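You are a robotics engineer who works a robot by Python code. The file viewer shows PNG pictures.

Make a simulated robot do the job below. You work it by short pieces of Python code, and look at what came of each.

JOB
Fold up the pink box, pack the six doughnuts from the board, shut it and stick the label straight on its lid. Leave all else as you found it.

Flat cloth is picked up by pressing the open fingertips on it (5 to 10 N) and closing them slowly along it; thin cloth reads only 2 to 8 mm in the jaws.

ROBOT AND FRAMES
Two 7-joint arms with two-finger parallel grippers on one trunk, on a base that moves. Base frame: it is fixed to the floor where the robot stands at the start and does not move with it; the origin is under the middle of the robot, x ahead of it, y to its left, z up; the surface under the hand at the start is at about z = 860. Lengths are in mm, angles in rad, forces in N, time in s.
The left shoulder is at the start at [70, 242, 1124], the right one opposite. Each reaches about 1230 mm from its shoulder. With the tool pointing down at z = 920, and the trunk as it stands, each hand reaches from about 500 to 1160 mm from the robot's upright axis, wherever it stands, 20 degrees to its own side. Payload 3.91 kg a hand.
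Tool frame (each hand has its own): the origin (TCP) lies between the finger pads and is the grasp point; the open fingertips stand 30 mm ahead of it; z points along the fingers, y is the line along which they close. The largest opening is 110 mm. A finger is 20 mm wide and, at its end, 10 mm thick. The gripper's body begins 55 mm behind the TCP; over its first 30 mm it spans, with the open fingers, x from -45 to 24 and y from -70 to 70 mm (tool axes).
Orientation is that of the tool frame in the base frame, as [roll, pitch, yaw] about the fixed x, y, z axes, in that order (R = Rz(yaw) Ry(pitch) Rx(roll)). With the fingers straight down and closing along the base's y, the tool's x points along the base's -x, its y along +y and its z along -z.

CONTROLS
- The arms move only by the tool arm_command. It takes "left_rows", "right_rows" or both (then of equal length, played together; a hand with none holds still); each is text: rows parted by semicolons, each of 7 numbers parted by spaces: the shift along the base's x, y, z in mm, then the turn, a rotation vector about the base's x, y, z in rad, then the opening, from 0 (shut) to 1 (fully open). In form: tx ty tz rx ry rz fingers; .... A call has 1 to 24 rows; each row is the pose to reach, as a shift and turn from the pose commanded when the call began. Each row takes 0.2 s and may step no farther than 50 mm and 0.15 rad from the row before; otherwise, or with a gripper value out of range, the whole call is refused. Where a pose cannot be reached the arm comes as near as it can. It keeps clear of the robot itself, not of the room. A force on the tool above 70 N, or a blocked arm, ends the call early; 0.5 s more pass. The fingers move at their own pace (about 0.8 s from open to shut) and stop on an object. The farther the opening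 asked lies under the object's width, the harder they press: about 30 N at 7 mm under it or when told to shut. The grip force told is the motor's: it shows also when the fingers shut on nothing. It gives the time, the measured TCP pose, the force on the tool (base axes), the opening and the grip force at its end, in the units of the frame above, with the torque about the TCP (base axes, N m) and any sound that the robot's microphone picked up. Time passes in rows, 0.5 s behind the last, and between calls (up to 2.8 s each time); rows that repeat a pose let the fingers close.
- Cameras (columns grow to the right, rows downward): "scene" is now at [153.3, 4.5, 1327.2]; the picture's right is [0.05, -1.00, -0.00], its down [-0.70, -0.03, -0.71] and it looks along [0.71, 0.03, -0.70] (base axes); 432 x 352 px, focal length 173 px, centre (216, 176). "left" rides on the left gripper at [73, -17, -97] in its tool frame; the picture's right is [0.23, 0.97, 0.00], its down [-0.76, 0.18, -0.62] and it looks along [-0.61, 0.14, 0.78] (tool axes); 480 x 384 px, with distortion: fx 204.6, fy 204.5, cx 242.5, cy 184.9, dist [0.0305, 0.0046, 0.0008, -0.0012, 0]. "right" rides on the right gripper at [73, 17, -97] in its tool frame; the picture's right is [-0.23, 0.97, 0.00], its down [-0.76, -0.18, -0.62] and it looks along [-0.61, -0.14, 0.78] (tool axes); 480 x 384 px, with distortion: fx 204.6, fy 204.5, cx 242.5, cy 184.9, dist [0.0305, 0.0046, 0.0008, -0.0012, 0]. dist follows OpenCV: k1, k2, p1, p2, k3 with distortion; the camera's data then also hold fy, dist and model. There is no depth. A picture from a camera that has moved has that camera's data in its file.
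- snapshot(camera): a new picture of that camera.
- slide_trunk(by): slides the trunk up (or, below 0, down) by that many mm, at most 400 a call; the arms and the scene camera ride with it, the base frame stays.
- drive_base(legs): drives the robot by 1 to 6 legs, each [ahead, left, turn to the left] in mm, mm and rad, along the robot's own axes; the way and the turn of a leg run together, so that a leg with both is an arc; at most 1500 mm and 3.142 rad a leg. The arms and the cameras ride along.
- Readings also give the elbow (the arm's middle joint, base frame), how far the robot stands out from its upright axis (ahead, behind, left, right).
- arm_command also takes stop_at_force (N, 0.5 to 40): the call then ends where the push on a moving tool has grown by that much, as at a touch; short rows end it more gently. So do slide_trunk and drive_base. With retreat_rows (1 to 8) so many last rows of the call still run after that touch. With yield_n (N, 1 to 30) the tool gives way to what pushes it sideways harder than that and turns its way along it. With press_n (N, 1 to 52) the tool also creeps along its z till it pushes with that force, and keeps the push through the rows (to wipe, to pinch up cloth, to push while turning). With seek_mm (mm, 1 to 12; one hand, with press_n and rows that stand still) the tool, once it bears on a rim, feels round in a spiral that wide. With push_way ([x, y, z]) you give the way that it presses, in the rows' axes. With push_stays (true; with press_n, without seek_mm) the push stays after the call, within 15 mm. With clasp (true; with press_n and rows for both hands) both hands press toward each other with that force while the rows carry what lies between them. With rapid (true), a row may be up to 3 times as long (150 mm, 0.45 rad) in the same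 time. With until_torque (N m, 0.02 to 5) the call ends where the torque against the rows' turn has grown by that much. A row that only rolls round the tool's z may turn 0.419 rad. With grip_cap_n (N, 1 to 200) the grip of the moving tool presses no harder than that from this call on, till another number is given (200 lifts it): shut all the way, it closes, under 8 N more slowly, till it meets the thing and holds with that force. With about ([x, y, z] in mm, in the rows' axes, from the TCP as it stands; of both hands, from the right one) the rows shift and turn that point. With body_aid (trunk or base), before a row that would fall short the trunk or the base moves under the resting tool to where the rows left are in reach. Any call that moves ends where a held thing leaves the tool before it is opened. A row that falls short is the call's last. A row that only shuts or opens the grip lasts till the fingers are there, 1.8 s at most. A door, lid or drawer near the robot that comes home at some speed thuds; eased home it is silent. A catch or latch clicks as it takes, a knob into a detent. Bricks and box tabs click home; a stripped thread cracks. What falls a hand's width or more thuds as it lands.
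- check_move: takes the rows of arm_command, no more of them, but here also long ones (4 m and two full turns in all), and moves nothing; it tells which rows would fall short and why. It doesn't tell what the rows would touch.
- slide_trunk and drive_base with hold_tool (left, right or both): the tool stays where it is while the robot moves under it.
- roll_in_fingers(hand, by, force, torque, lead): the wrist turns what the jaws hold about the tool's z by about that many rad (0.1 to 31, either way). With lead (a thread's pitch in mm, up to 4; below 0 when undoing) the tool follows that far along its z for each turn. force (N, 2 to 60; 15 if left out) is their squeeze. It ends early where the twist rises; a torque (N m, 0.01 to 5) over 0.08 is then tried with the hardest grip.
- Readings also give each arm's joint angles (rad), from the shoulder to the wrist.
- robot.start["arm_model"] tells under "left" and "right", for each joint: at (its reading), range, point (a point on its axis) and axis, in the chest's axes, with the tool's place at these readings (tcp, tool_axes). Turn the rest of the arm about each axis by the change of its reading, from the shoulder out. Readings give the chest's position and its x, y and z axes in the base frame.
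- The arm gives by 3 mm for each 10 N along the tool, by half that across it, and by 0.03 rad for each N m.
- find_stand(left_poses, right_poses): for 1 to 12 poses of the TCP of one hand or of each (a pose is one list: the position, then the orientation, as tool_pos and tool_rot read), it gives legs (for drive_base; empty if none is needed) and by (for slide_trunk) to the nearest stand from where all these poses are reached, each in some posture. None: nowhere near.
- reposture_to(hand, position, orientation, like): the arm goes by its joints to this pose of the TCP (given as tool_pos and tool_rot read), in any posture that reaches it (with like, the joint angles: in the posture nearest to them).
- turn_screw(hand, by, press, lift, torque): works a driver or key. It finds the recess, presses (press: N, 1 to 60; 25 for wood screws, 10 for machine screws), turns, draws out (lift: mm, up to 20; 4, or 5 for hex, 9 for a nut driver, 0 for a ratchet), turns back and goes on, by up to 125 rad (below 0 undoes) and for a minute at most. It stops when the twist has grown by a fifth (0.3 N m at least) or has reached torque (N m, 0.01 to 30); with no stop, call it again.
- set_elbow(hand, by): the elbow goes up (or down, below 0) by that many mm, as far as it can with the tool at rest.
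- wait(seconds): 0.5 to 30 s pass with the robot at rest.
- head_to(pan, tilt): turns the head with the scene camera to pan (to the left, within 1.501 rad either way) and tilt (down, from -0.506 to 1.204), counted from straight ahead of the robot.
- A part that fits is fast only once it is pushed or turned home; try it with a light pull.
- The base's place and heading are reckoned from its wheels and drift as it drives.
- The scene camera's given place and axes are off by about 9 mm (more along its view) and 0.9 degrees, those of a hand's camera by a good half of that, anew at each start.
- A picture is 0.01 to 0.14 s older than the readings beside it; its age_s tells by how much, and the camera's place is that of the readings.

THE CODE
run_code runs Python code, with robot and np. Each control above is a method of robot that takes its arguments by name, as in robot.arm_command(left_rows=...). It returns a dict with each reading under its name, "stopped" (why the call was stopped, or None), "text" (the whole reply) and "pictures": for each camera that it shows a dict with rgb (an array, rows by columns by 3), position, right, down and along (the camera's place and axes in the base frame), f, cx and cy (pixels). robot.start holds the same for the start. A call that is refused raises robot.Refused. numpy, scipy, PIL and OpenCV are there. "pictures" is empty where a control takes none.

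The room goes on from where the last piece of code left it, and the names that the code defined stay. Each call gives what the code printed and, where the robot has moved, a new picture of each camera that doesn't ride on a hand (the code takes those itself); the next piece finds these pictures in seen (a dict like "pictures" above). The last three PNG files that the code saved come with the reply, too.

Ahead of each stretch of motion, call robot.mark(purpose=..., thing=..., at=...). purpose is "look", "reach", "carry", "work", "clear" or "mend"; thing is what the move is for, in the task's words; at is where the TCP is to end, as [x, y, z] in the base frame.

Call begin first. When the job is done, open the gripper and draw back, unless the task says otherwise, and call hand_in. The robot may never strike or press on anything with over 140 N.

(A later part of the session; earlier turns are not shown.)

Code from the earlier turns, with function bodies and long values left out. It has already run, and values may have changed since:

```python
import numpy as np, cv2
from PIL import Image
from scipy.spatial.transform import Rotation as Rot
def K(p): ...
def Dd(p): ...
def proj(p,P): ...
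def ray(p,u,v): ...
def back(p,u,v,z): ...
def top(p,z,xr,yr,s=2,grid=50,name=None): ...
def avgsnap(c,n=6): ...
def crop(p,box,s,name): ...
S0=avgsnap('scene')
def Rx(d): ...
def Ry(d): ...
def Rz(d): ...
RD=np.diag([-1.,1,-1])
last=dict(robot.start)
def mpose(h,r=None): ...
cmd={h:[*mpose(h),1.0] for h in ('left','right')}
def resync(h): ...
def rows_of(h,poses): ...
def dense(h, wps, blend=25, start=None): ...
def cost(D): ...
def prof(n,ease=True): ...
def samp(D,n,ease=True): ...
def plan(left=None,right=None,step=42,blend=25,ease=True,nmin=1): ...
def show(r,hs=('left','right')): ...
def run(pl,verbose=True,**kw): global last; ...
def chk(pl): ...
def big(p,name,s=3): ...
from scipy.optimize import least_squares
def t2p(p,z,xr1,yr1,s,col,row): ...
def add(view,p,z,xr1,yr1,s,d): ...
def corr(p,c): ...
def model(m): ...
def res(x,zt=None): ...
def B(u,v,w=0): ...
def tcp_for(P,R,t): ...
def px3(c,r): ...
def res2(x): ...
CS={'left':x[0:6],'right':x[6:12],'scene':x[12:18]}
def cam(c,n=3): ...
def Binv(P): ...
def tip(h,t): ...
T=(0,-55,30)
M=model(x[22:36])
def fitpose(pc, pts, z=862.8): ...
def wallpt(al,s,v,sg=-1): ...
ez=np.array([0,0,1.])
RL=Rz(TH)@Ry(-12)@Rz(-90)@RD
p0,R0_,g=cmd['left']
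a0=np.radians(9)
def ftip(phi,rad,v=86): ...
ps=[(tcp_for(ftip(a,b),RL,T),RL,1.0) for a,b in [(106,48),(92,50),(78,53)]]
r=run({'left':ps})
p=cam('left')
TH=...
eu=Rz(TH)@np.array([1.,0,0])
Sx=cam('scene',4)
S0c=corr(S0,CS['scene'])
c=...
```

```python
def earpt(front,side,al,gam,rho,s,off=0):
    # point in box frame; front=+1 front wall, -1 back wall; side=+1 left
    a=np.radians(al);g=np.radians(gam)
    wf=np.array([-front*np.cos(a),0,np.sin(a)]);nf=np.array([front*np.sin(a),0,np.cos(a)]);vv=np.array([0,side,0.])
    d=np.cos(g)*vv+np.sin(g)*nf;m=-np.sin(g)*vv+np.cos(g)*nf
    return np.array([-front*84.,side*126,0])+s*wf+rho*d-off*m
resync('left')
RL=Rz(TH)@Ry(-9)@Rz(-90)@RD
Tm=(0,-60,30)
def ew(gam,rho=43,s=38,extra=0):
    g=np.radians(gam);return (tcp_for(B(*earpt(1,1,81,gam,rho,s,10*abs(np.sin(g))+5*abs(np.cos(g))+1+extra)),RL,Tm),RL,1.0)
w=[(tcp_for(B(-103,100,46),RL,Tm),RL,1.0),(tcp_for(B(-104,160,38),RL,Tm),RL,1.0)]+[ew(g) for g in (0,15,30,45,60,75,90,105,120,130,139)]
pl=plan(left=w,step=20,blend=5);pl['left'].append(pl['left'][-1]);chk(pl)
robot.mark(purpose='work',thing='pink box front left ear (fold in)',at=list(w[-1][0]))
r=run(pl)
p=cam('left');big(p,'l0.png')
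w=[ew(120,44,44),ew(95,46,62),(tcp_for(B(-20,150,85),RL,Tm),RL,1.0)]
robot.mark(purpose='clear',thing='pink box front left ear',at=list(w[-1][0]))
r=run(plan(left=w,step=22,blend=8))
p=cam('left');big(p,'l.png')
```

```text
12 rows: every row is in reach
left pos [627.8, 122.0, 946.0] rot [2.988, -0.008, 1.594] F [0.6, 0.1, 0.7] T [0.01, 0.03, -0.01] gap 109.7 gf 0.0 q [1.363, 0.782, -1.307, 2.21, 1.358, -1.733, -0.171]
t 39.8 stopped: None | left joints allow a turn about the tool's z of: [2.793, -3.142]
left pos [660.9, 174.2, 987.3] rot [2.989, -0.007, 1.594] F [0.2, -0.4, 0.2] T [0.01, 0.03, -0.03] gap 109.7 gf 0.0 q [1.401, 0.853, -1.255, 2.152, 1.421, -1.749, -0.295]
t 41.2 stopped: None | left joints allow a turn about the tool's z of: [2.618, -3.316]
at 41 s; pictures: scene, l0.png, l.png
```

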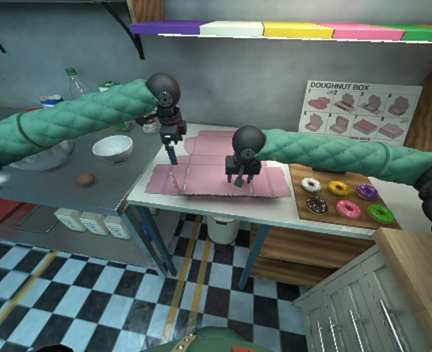

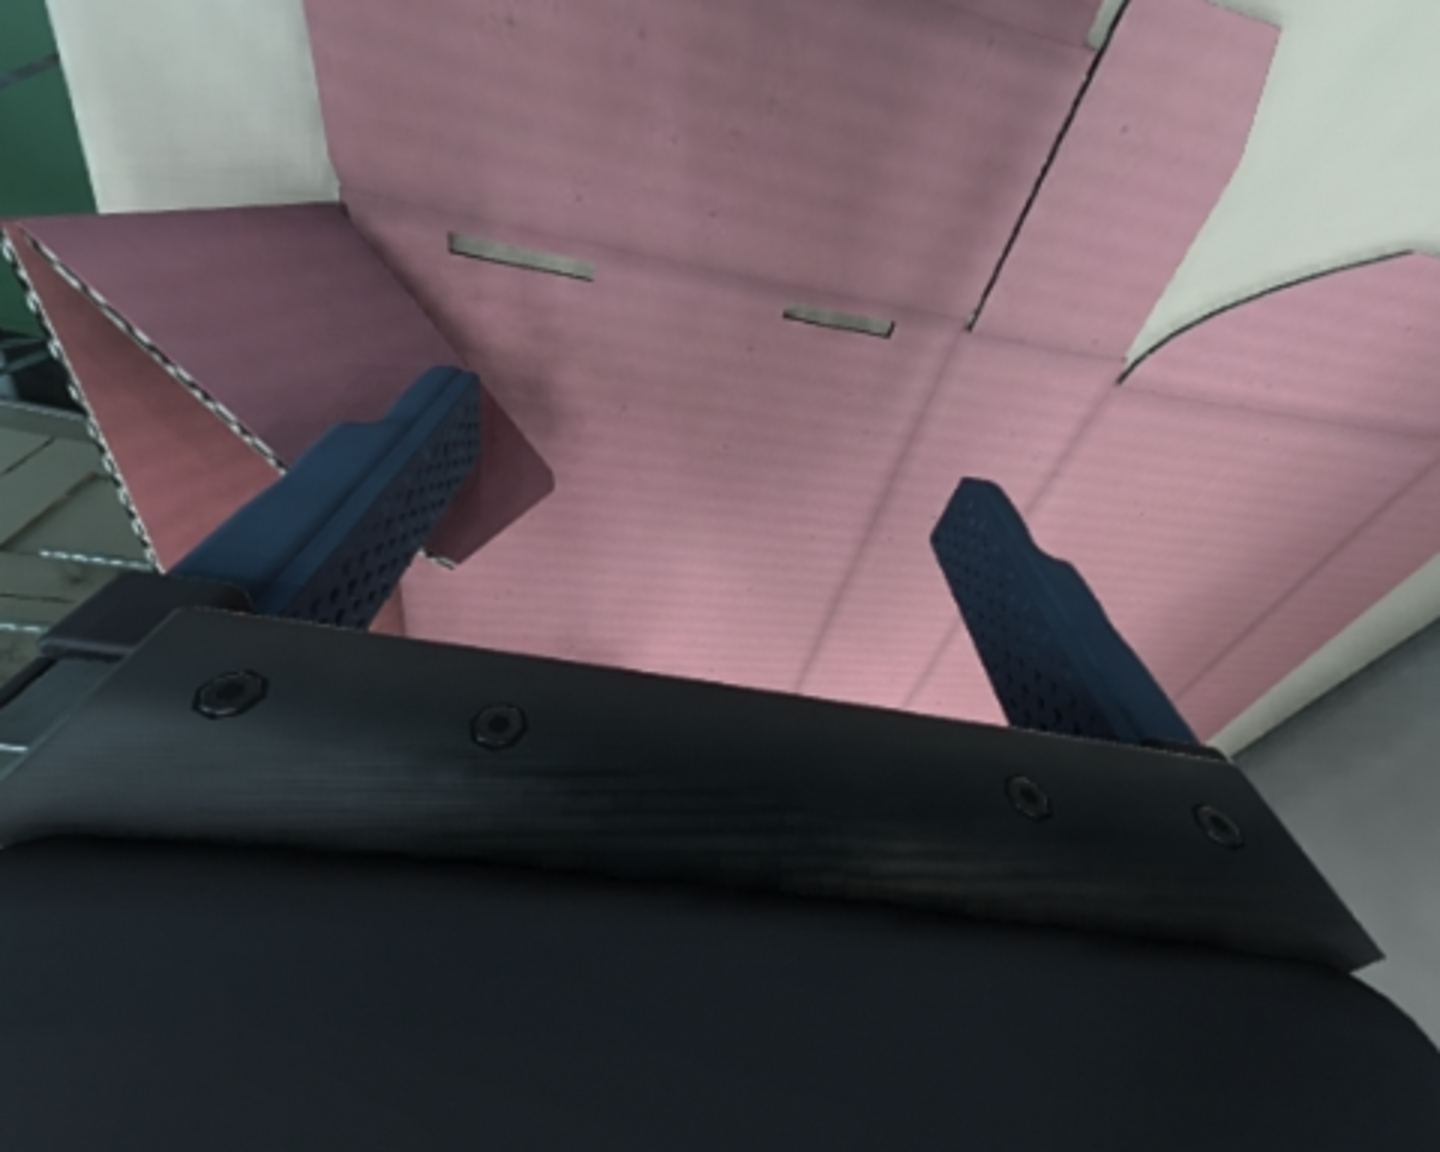

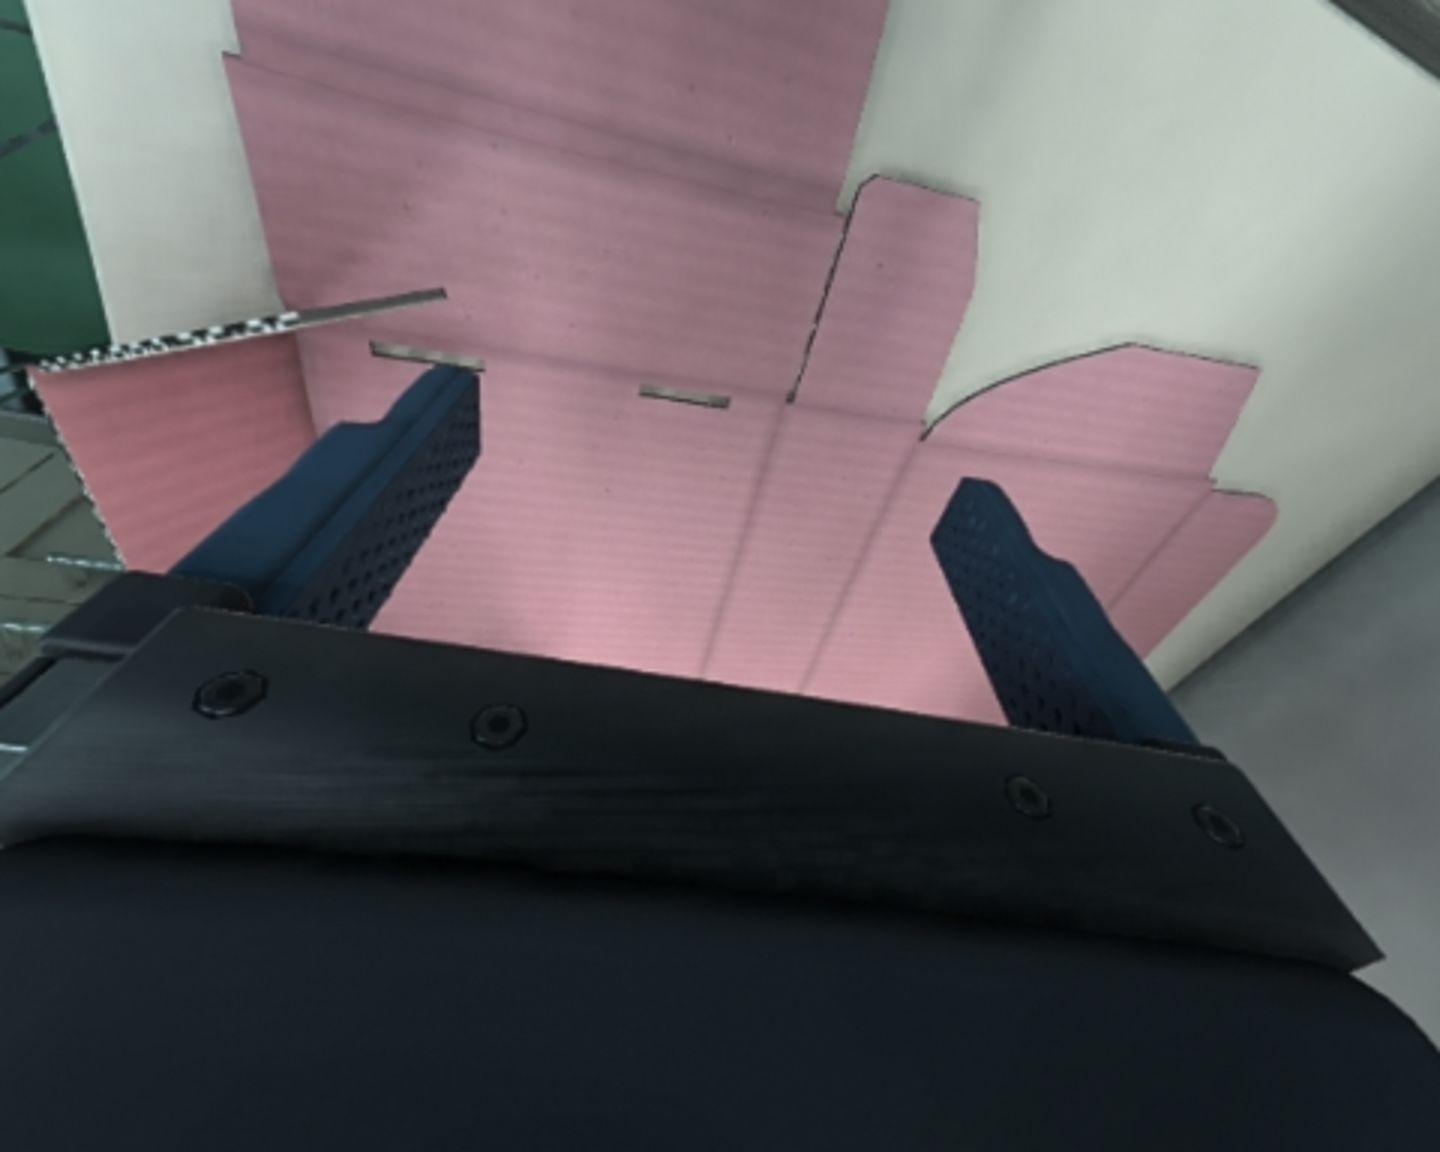

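```python
BC,TH=fitpose(p,[(M[k],b) for k,b in dict(FLn=(372,348),BLn=(641,390),BLf=(729,402),lidL=(921,440),tuckR=(1211,491)).items() if k!='tuckR'])
eu=Rz(TH)@np.array([1.,0,0]);ev=Rz(TH)@np.array([0,1.,0])
for k,b in dict(dustV=(1131,345),dustC=(1258,370),dustRoot=(1211,477),lidC=(1215,481),tuckRoot=(1211,491),e1=(876,176),e1b=(860,186),e2=(978,203),e3=(974,288),e4=(922,420),eroot=(792,401),oBL=(838,213),oFL=(223,52),iFL0=(240,52),d1=(960,403),d2=(1020,375)).items():
    print(k,Binv(back(p,*px3(*b),862.8)))
def fitang(pc,f,pix,x0):
    s=least_squares(lambda a:(proj(pc,[B(*q) for q in f(a)])-np.array([px3(*b) for b in pix])).ravel(),x0);return s.x,np.abs(s.fun).max()
print(fitang(p,lambda a:[earpt(1,1,a[0],a[1],0,63),earpt(1,1,a[0],a[1],80,45),earpt(1,1,a[0],a[1],54,56.5)],[(28,370),(445,292),(298,317)],[81,80]))
```

```text
fit [629.1  23. ] 1.1029972058152204 res 0.4194324139972423
dustV [219.14 171.68   0.  ]
dustC [285.9  171.38   0.  ]
dustRoot [307.51 120.14   0.  ]
lidC [311.64 118.35   0.  ]
tuckRoot [314.24 112.76   0.  ]
e1 [ 91.23 205.33   0.  ]
e1b [ 87.04 201.72   0.  ]
e2 [129.1  205.17   0.  ]
e3 [141.43 180.16   0.  ]
e4 [145.1  127.38   0.  ]
eroot [ 86.82 126.99   0.  ]
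oBL [ 82.52 193.1    0.  ]
oFL [-85.38 192.79   0.  ]
iFL0 [-81.7  193.79   0.  ]
d1 [158.32 137.17   0.  ]
d2 [178.27 152.59   0.  ]
(array([70.46, 61.36]), np.float64(19.25223485105293))
at 41 s; pictures: none, as the robot has not moved
```

```python
A=dict(f=81,b=0,efl=78,efr=0,ebl=0,ebr=0,ol=0,tl=0,il=0,orr=0,tr=0,ir=0,lid=0,dl=0,dr=0,tuck=0)
EAR=[(0,2.7),(75.5,3),(79.3,7.2),(79.3,45),(54,57.4),(0,61.2)]
DUST=[(1,0),(10,18),(30,33.5),(71,52.5),(138,52.5),(159.5,1)]
def panels(A):
    P={}
    P['floor']=np.array([(-84,-128,0),(84,-128,0),(84,128,0),(-84,128,0)],float)
    for sv in (1,-1):
        for su in (1,-1): P[f'slot{sv}{su}']=np.array([(su*27.3,sv*120,0),(su*62.1,sv*120,0),(su*62.1,sv*124.5,0),(su*27.3,sv*124.5,0)],float)
    for fr,k,H in ((1,'f',63),(-1,'b',64)):
        P[k]=np.array([earpt(fr,1,A[k],0,0,0),earpt(fr,1,A[k],0,0,H),earpt(fr,-1,A[k],0,0,H),earpt(fr,-1,A[k],0,0,0)])
        for sd,n in ((1,'l'),(-1,'r')): P['e'+k+n]=np.array([earpt(fr,sd,A[k],A['e'+k+n],a,b) for a,b in EAR])
    for sd,ko,kt,ki in ((1,'ol','tl','il'),(-1,'orr','tr','ir')):
        def dv(a): a=np.radians(a);return np.array([0,sd*np.cos(a),np.sin(a)])
        U=np.array([1.,0,0]);p0=np.array([0,sd*128.,0]);p1=p0+64*dv(A[ko]);p2=p1+7.5*dv(A[ko]+A[kt]);d3=dv(A[ko]+A[kt]+A[ki]);p3=p2+61*d3
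        P[ko]=np.array([p0-84*U,p0+84*U,p1+84*U,p1-84*U]);P[kt]=np.array([p1-81*U,p1+81*U,p2+81*U,p2-81*U])
        P[ki]=np.array([p2-81*U,p2+81*U,p3+78.7*U,p3+60*U,p3+59*U+2.2*d3,p3+31*U+2.2*d3,p3+30*U,p3-30*U,p3-31*U+2.2*d3,p3-59*U+2.2*d3,p3-60*U,p3-78.7*U])
    def du(a): a=np.radians(a);return np.array([np.cos(a),0,np.sin(a)])
    Vv=np.array([0,1.,0]);q0=np.array([84.,0,0])+64*du(A['b']);al=A['b']+A['lid'];d=du(al);n=du(al+90);q1=q0+164*d
    P['lid']=np.array([q0+119*Vv,q1+119*Vv,q1-119*Vv,q0-119*Vv])
    for sd,k in ((1,'dl'),(-1,'dr')):
        e=sd*np.cos(np.radians(A[k]))*Vv+np.sin(np.radians(A[k]))*n
        P[k]=np.array([q0+sd*119*Vv+a*d+b*e for a,b in DUST])
    t=du(al+A['tuck']);P['tuck']=np.array([q1+113.5*Vv,q1+113.5*Vv+43*t,q1+102*Vv+55*t,q1-102*Vv+55*t,q1-113.5*Vv+43*t,q1-113.5*Vv])
    return P
def overlay(pc,A,name,s=3,box=None,only=None):
    im=cv2.resize(pc['rgb'],None,fx=s,fy=s,interpolation=cv2.INTER_CUBIC)
    for k,q in panels(A).items():
        if only and k not in only: continue
        q=np.array([B(*a) for a in q])
        for a,b in zip(q,np.roll(q,-1,0)):
            uv=proj(pc,a+(b-a)*np.linspace(0,1,9)[:,None])*s+(s-1)/2
            if np.abs(uv).max()<6000: cv2.polylines(im,[(uv*8).astype(np.int32)],False,(255,255,0),1,cv2.LINE_AA,3)
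    if box: im=im[box[1]*s:box[3]*s,box[0]*s:box[2]*s]
    Image.fromarray(im).save(name)
overlay(p,A,'l.png');Sx=cam('scene',4);overlay(Sx,A,'s.png',8,(135,110,305,215))
```

```text
at 41 s; pictures: l.png, s.png
```

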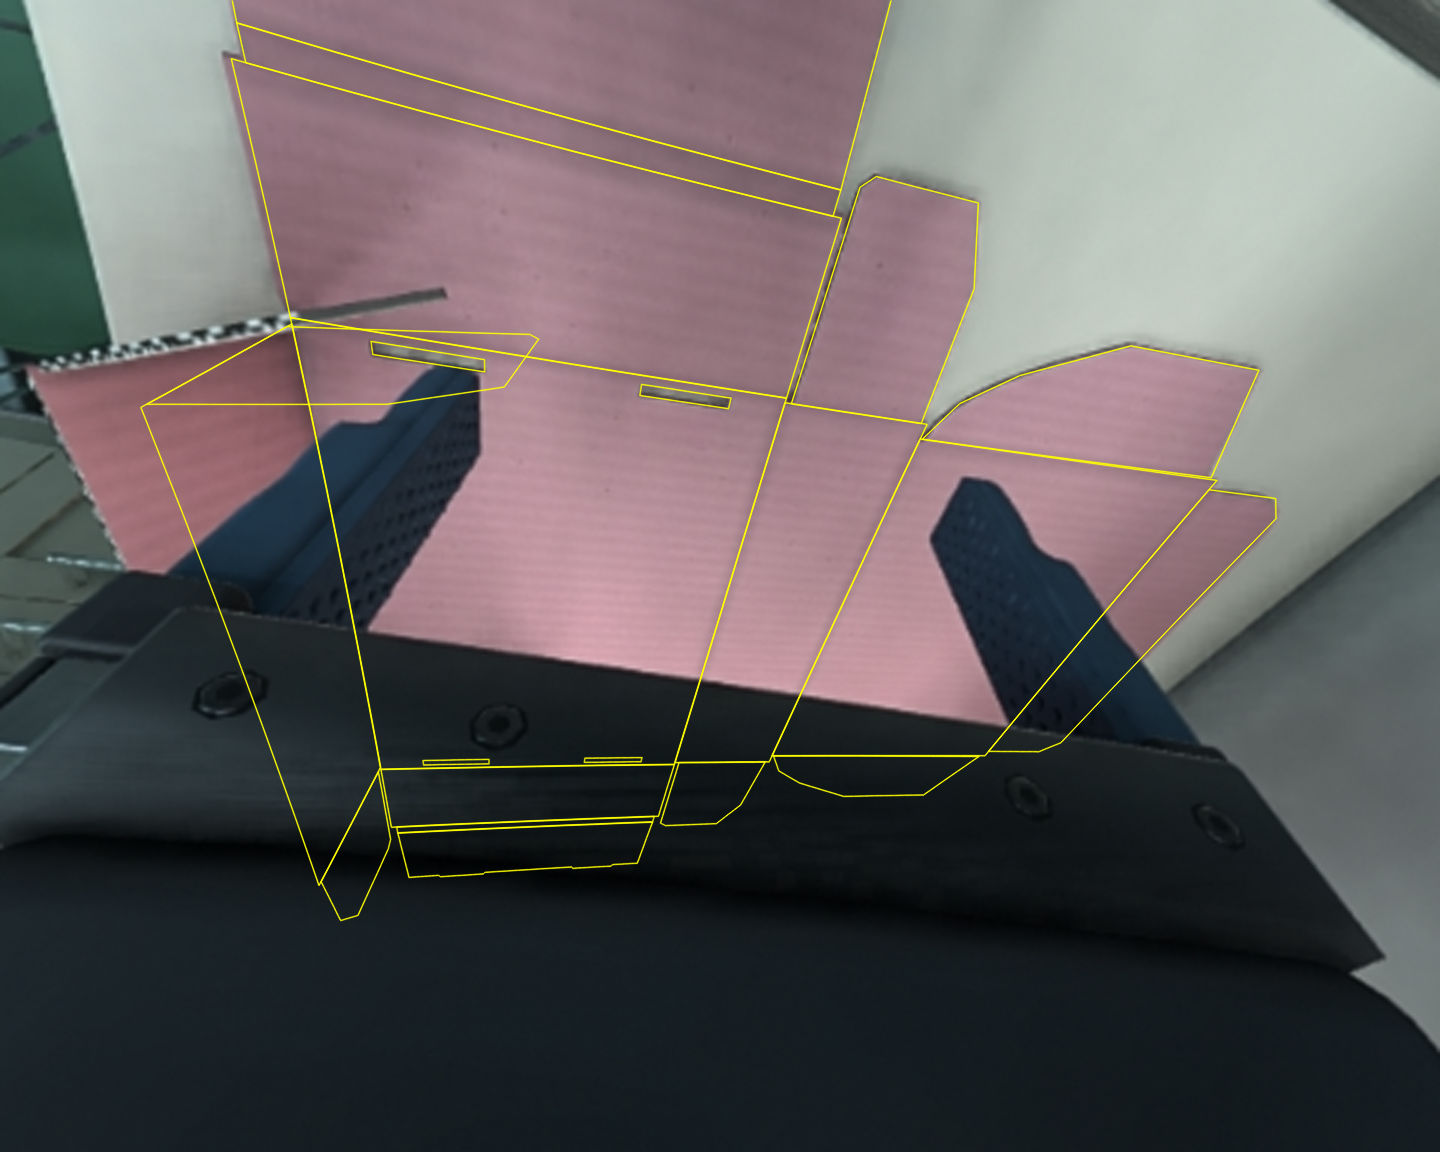

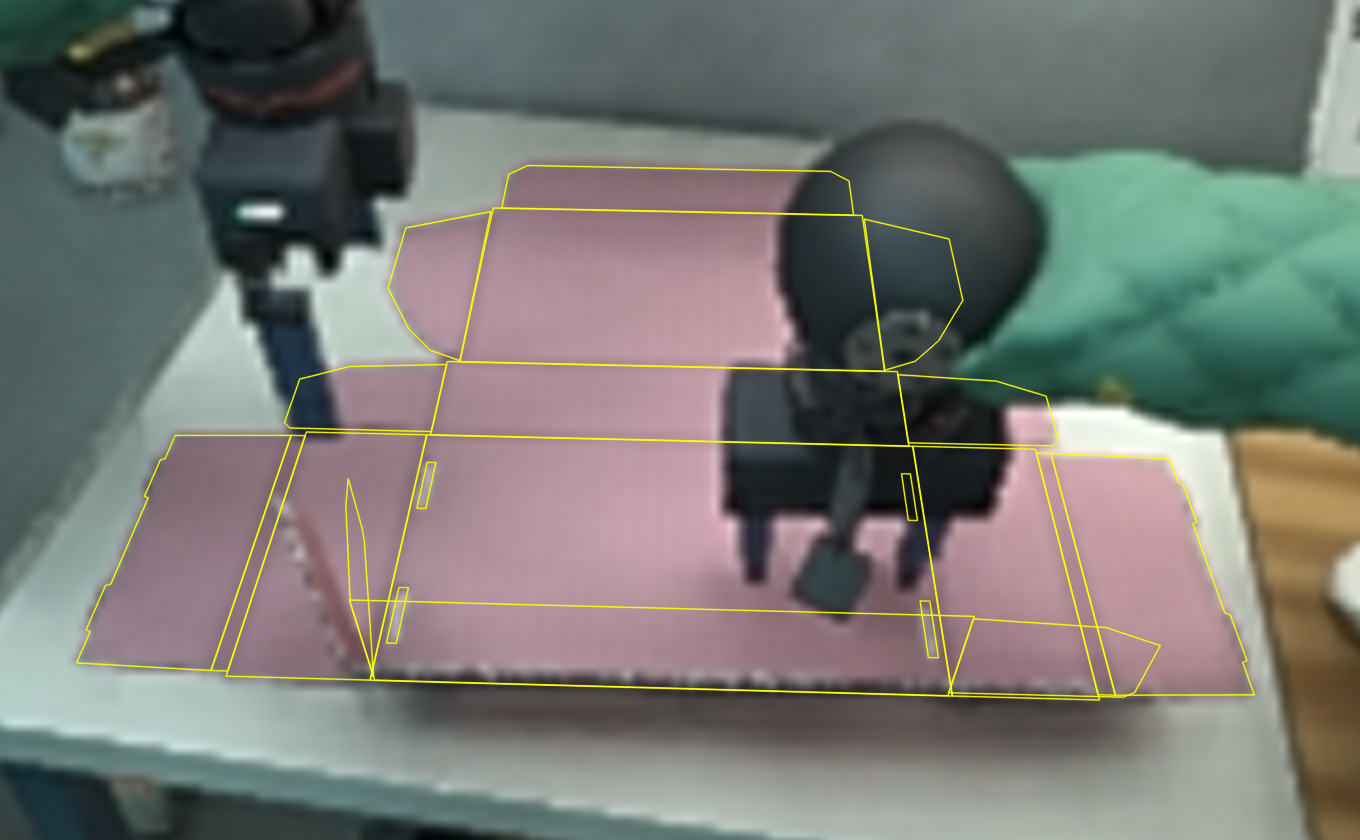

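```python
def raycyl(pc,b,rad,uc=-84):
    d=Rz(-TH)@ray(pc,*px3(*b));o=Binv(pc['position'])-[uc,0,0]
    a=d[0]**2+d[2]**2;bb=o[0]*d[0]+o[2]*d[2];c=o[0]**2+o[2]**2-rad**2
    t=(-bb-np.sqrt(max(bb*bb-a*c,0)))/a;q=o+t*d;return q+[uc,0,0],np.degrees(np.arctan2(q[2],-q[0]))
for b in [(30,372),(120,560)]: print(raycyl(p,b,63))
r=robot.wait(seconds=3)
p2=cam('left');
crop(p,(0,80,180,200),6,'c1.png');crop(p2,(0,80,180,200),6,'c2.png')
R6=cam('right');overlay(R6,dict(A,f=58,efl=68),'r.png')
```

```text
(array([-117.94,  126.18,   53.07]), np.float64(57.399750195627796))
(array([-119.69,   67.06,   51.92]), np.float64(55.492857372545714))
at 44 s; pictures: scene, c1.png, c2.png, r.png
```

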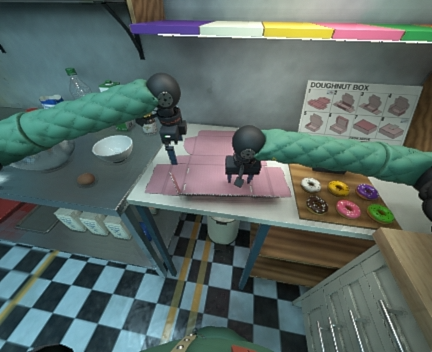

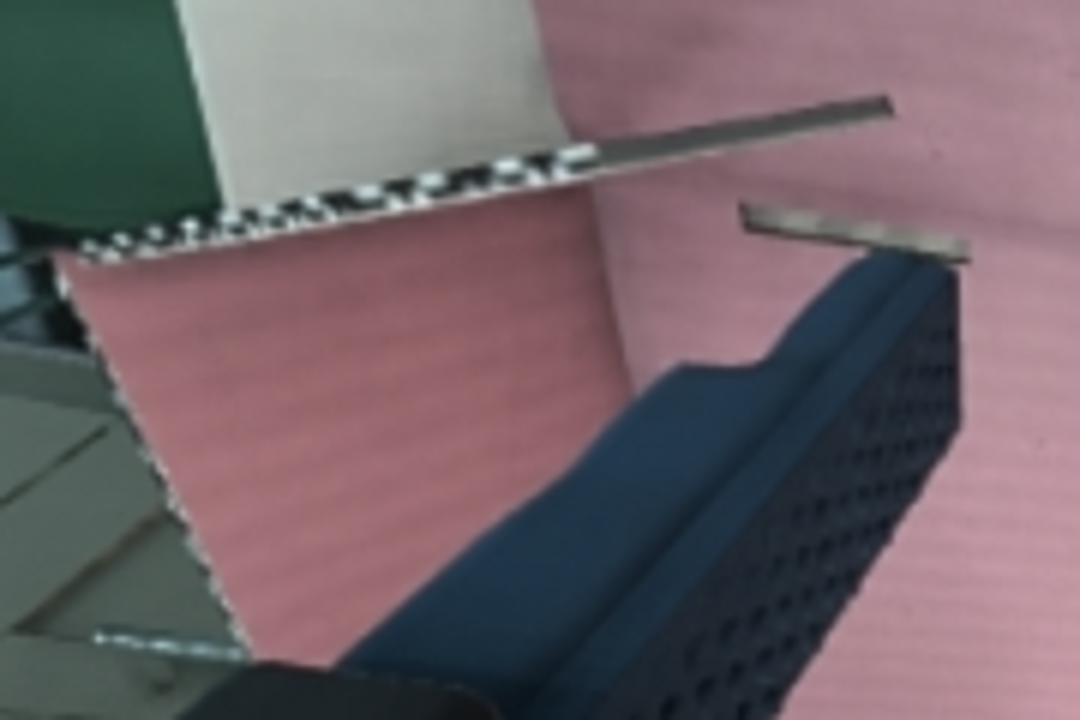

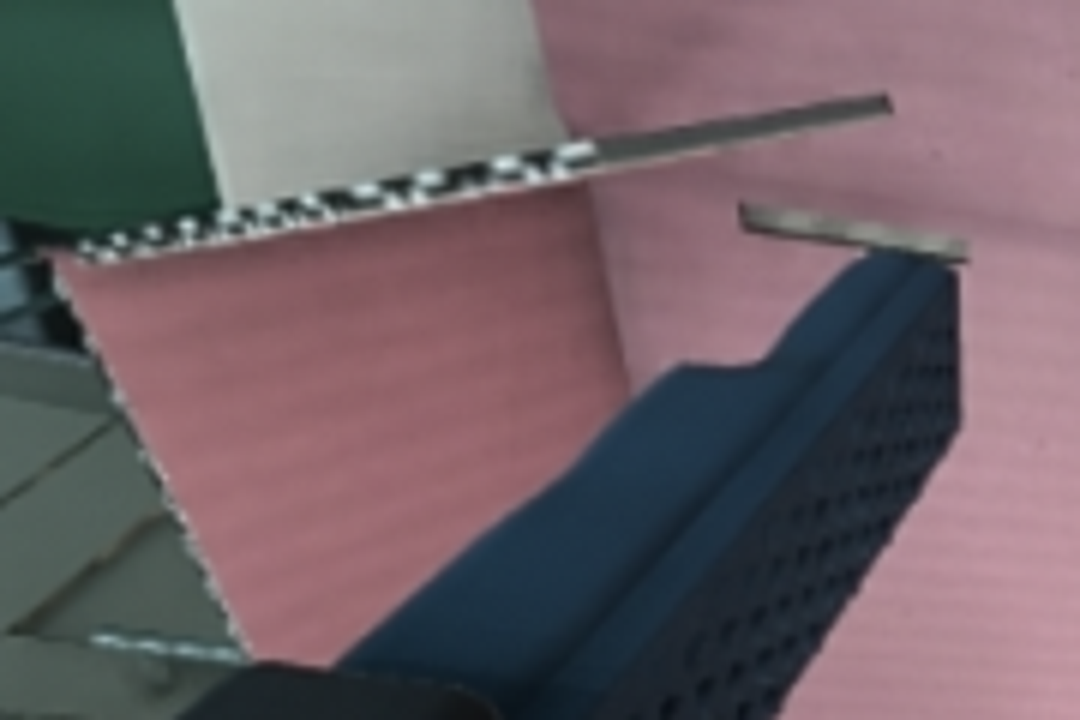

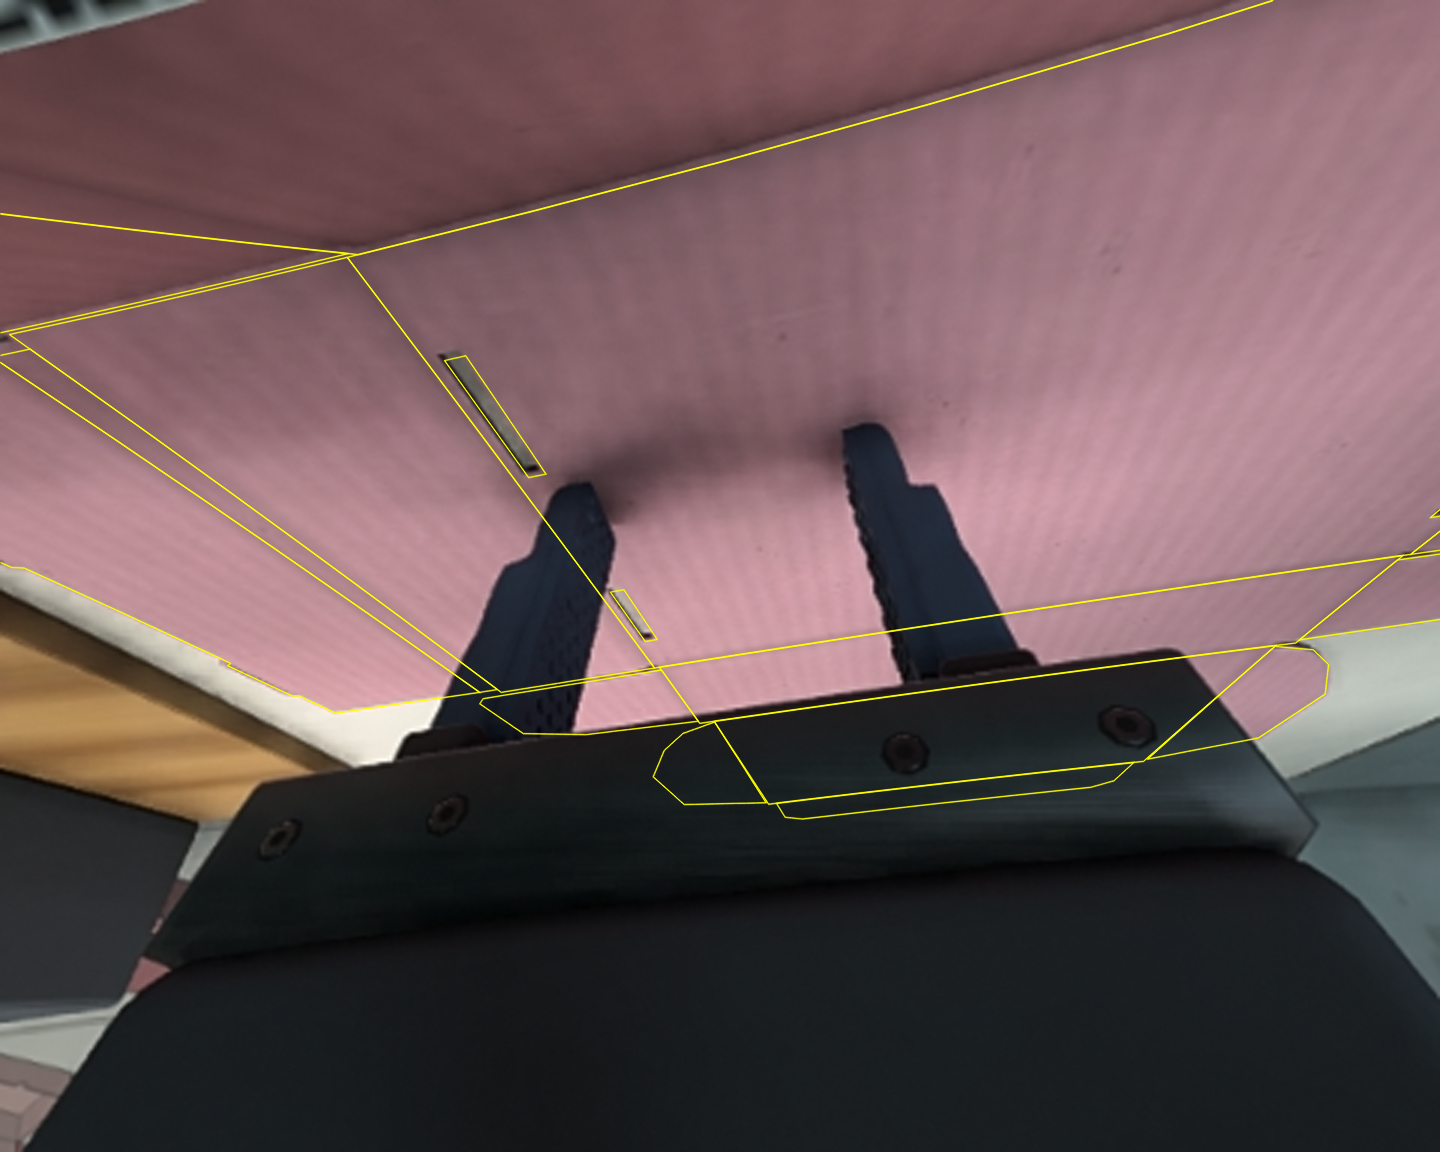

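```python
A.update(f=57,efl=68)
def RLid(psi,beta,phi): return Rz(TH+psi)@Ry(beta)@Rx(-phi)@Rz(-90)@RD
Ti=(-10,55,30)
resync('left')
R1_=RLid(18,2.5,0)
w=[(tcp_for(B(230,142,85),RLid(10,0,0),Ti),RLid(10,0,0),1.0),(tcp_for(B(305,137,40),R1_,Ti),R1_,1.0),(tcp_for(B(305.5,137,7),R1_,Ti),R1_,1.0)]
pl=plan(left=w,step=36,blend=20);chk(pl)
robot.mark(purpose='reach',thing='pink box lid side flap (to raise the back wall)',at=list(w[-1][0]))
r=run(pl)
print(Binv(tip('left',Ti)),Binv(tip('left',(10,55,30))),Binv(tip('left',(0,-55,30))))
p=cam('left');overlay(p,A,'l.png')
```

```text
9 rows: every row is in reach
left pos [878.0, 157.3, 903.1] rot [-3.098, 0.002, 1.903] F [-0.2, -0.4, 0.8] T [0.01, -0.01, 0.02] gap 109.7 gf 0.0 q [1.368, 0.595, -1.306, 1.504, 1.428, -1.717, -0.358]
t 46.3 stopped: None | left joints allow a turn about the tool's z of: [2.618, -3.491]
[305.57 136.42   7.95] [299.42 155.45   7.91] [197.93 112.11  12.73]
at 46 s; pictures: scene, l.png
```

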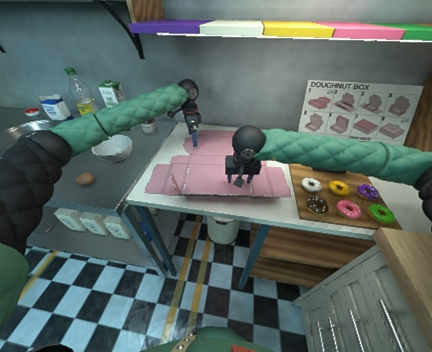

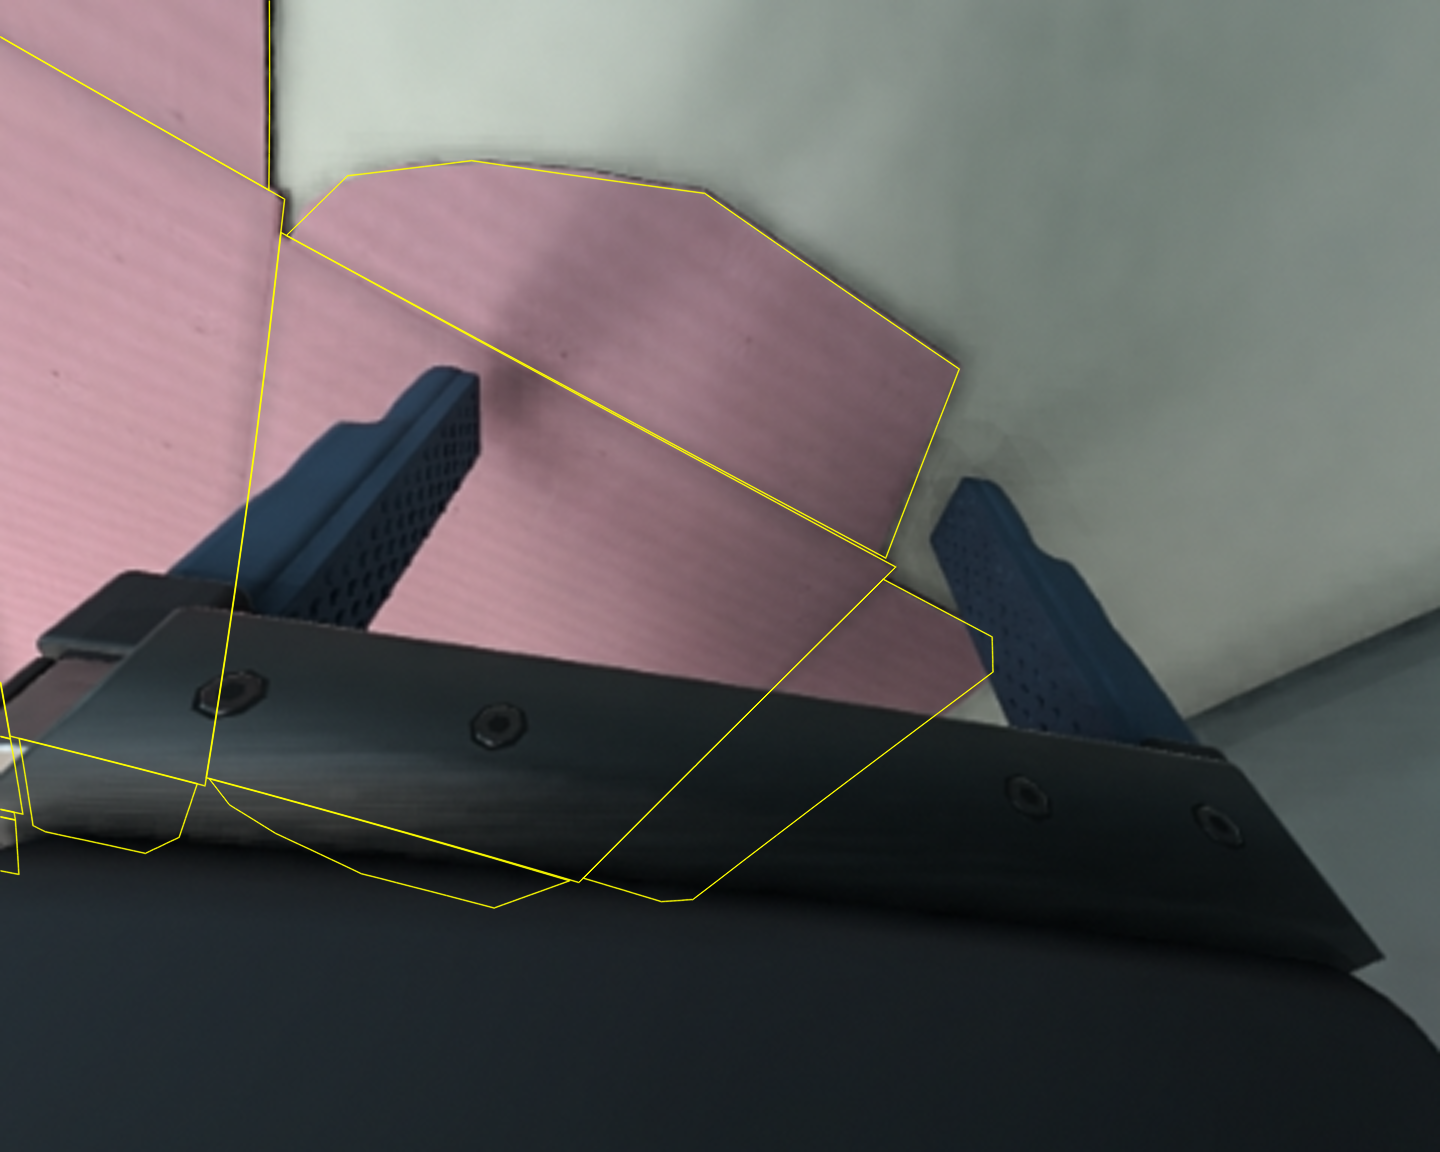

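```python
resync('left');p0,R0_,g=cmd['left']
nn=Rz(TH+18)@np.array([1.,0,0])
r=run({'left':[(p0+[0,0,-d]-nn*min(d*.4,2.2),R0_,g) for d in (3,6,8,9.5,11,12.5,14,15.5)]},stop_at_force=3)
print(Binv(tip('left',Ti)),Binv(tip('left',(10,55,30))),Binv(tip('left',(0,-55,30))))
resync('left');p0,R0_,g=cmd['left']
robot.mark(purpose='work',thing='pink box back wall (fold up)',at=list(p0+[0,20,25]))
r=run({'left':[(p0-nn*a-ez*b,R0_,g) for a,b in ((1,0),(2,0),(2.5,0),(2.5,0.5),(2.5,1))]},press_n=8,push_way=list(-nn))
c=Binv(tip('left',Ti));print(c,Binv(tip('left',(10,55,30))))
p=cam('left');big(p,'l0.png')
```

```text
left pos [876.2, 156.7, 892.3] rot [-3.099, 0.001, 1.904] F [-0.2, -0.1, -0.4] T [0.05, -0.05, 0.0] gap 109.7 gf 0.0 q [1.363, 0.597, -1.321, 1.508, 1.424, -1.698, -0.356]
t 48.2 stopped: stopped in row 7 (left hand): the force on the tool changed by as much as was asked; the commanded pose now lies on the row's line, as far along as the tool got | left joints allow a turn about the tool's z of: [2.618, -3.491] / stopped in row 7 (left hand): the force on the tool changed by as much as was asked; the commanded pose now lies on the row's line, as far along as the tool got
[303.78 135.95  -2.8 ] [297.6  154.97  -2.82] [196.16 111.52   1.87]
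left pos [870.5, 153.4, 892.5] rot [-3.104, 0.002, 1.907] F [5.5, 1.3, -0.4] T [0.03, -0.16, 0.04] gap 109.7 gf 0.1 q [1.36, 0.602, -1.319, 1.527, 1.421, -1.698, -0.339]
t 49.3 stopped: None | left joints allow a turn about the tool's z of: [2.618, -3.316]
[298.16 132.94  -2.33] [291.92 151.95  -2.37]
at 49 s; pictures: scene, l0.png
```

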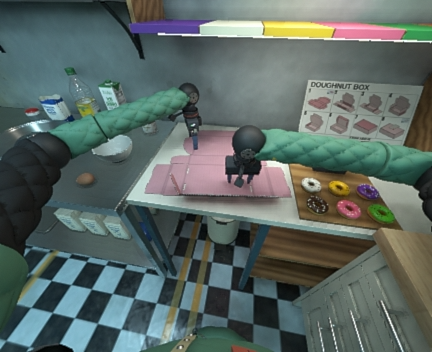

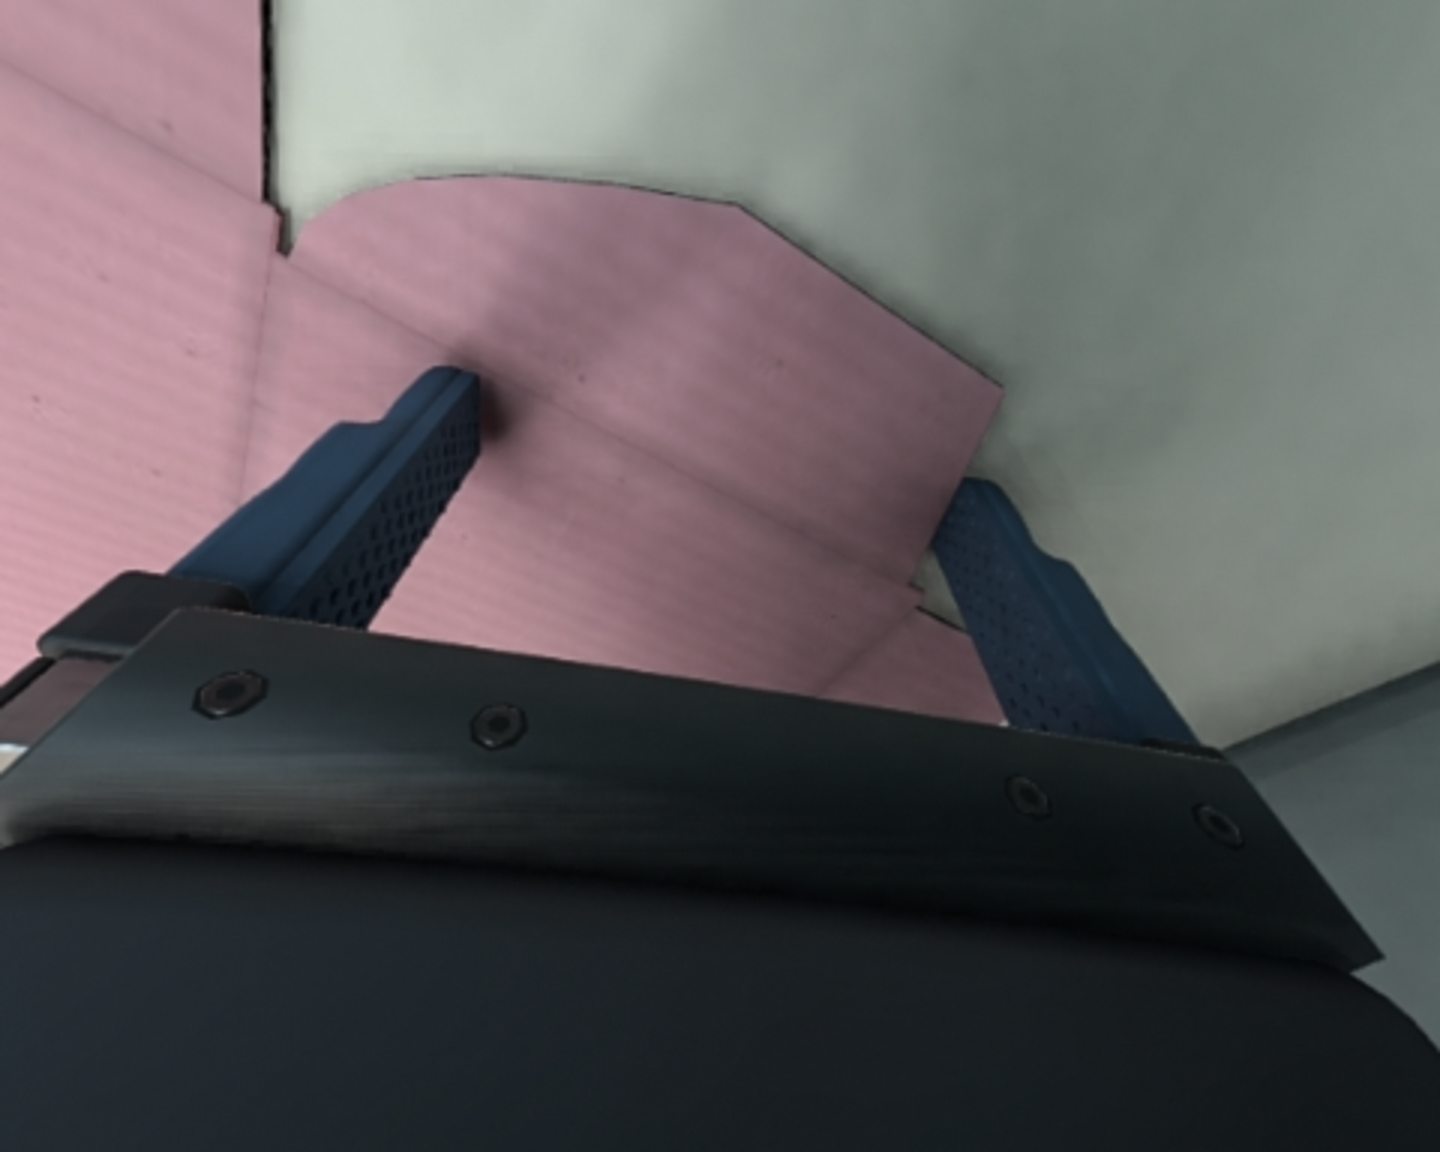

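```python
print(last['right_force'],last['right_tool_pos'])
resync('left');p0,R0_,g=cmd['left'];c0=tip('left',Ti);rad=217.
def lidrow(h,phi,inw,h0=0,phi0=0):
    R=Rot.from_rotvec(-np.radians(phi-phi0)*(R0_@np.array([0,1.,0]))).as_matrix()@R0_
    du=np.sqrt(rad**2-h*h)-np.sqrt(rad**2-h0*h0)
    return (tcp_for(c0+eu*du+ez*(h-h0)-nn*inw,R,Ti),R,1.0)
ps=[lidrow(*a) for a in [(-0.3,0,0.4),(-0.3,0,0.6),(1.5,1,0.7),(4,4,0.8),(7.5,9,0.9),(12,15,1.0),(17,21,1.1),(22,26,1.2),(26,29,1.3)]]
print(ps[-1][1][:,2])
r=run({'left':ps},press_n=8,push_way=list(-nn))
print(Binv(tip('left',Ti)),Binv(tip('left',(10,55,30))),r['right_force'],r['right_tool_pos'])
p=cam('left');big(p,'l.png')
```

```text
[7.0, -1.3, 40.3] [610.8, -55.9, 893.2]
[ 0.13 -0.47 -0.87]
left pos [862.2, 166.1, 910.0] rot [-3.098, 0.508, 1.93] F [3.5, 2.1, -0.5] T [0.04, -0.12, 0.14] gap 109.7 gf 0.2 q [1.189, 0.744, -1.103, 1.649, 1.536, -1.332, -0.417]
t 51.6 stopped: None | left joints allow a turn about the tool's z of: [2.443, -3.316]
[294.55 133.39  23.78] [288.72 149.86  14.05] [4.5, -3.1, 40.1] [609.1, -55.3, 894.2]
at 52 s; pictures: scene, l.png
```

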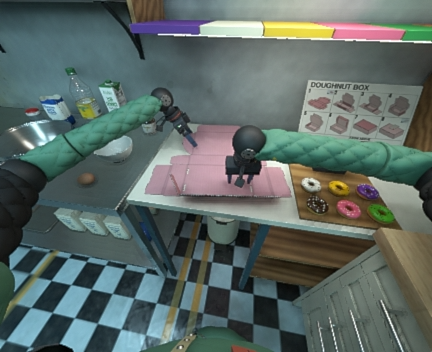

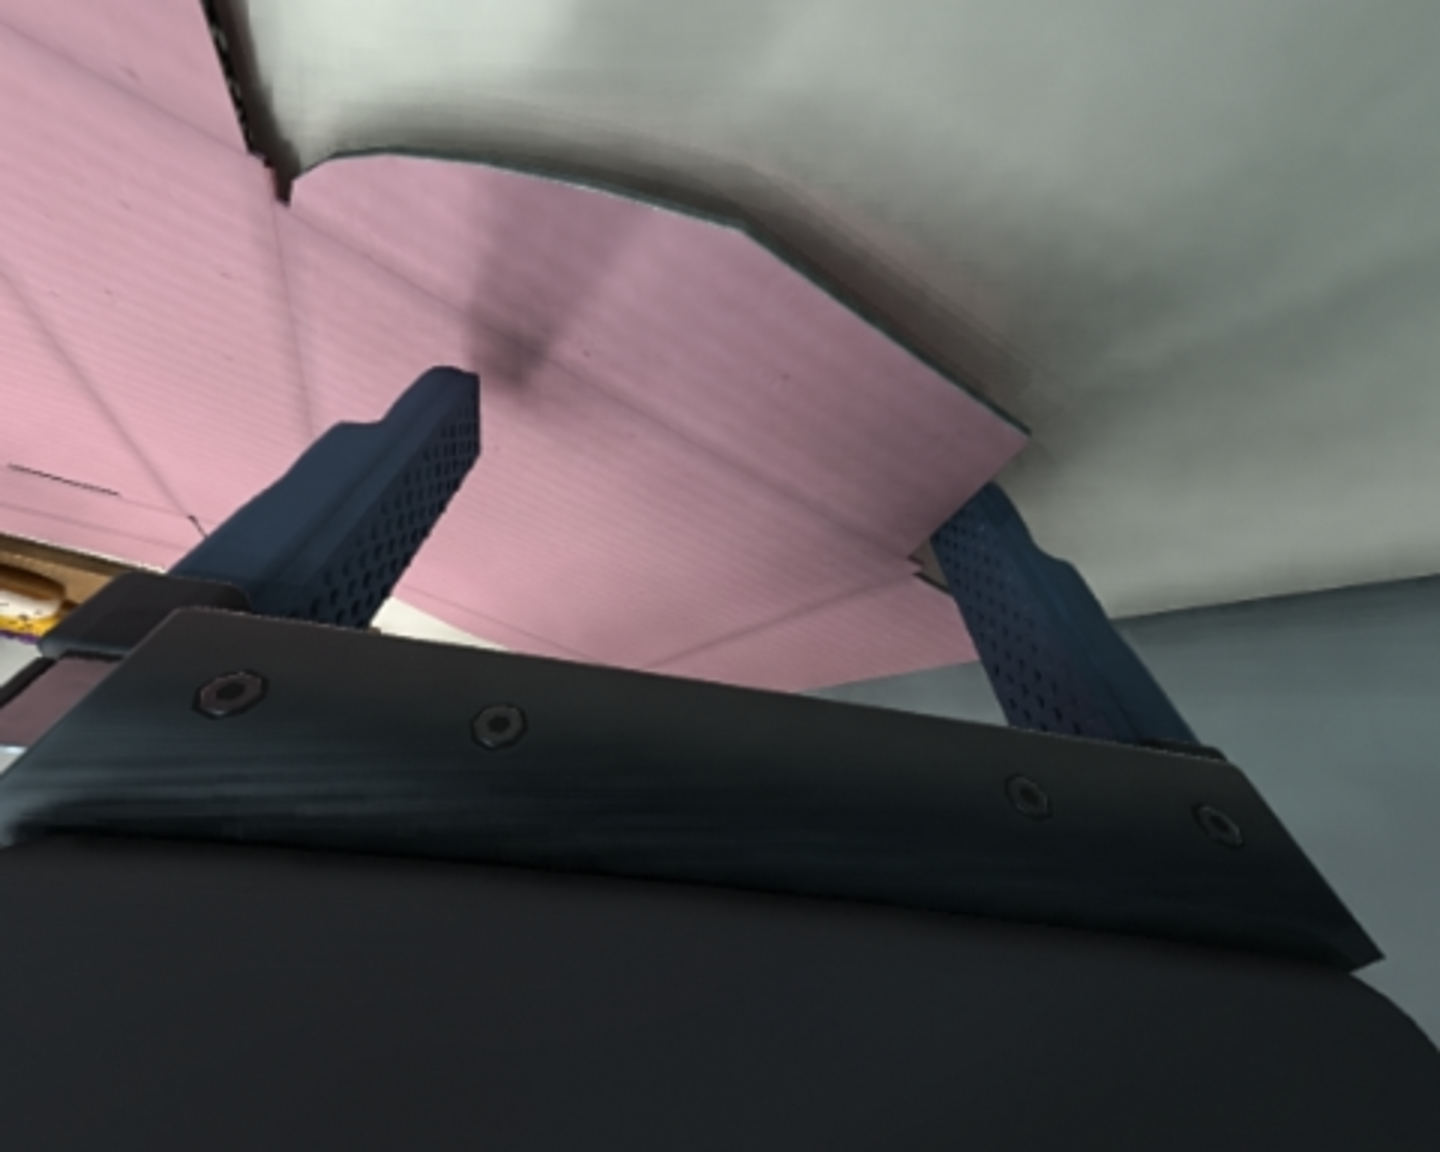

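```python
resync('left');p0,R0_,g=cmd['left'];c0=tip('left',Ti);rad=217.
ps=[lidrow(h,phi,inw,26,29) for h,phi,inw in [(28,30,0.6),(36,35,1.0),(48,41,1.3),(62,46,1.6),(78,50,1.9),(95,52,2.2),(110,52,2.5),(122,52,2.8)]]
pl={'left':ps};chk(pl)
robot.mark(purpose='work',thing='pink box back wall (fold up)',at=list(ps[-1][0]))
r=run(pl,press_n=7,push_way=list(-nn))
print(Binv(tip('left',Ti)),Binv(tip('left',(10,55,30))),r['right_force'],r['right_tool_pos'])
p=cam('left');c=Binv(tip('left',Ti));A['b']=np.degrees(np.arctan2(c[2],c[0]-80))+1;overlay(p,A,'l.png')
Sx=cam('scene');big(Sx,'s.png')
```

```text
8 rows: every row is in reach
left pos [834.2, 175.2, 994.7] rot [-3.078, 0.908, 1.962] F [0.5, 0.4, 0.6] T [-0.03, 0.03, -0.05] gap 109.7 gf 0.0 q [1.068, 0.834, -0.892, 1.775, 1.714, -1.098, -0.471]
t 53.7 stopped: None | left joints allow a turn about the tool's z of: [2.443, -3.491]
[269.17 137.19 119.21] [264.69 148.66 103.44] [3.5, -2.5, 40.5] [608.9, -55.3, 894.2]
at 54 s; pictures: scene, l.png, s.png
```

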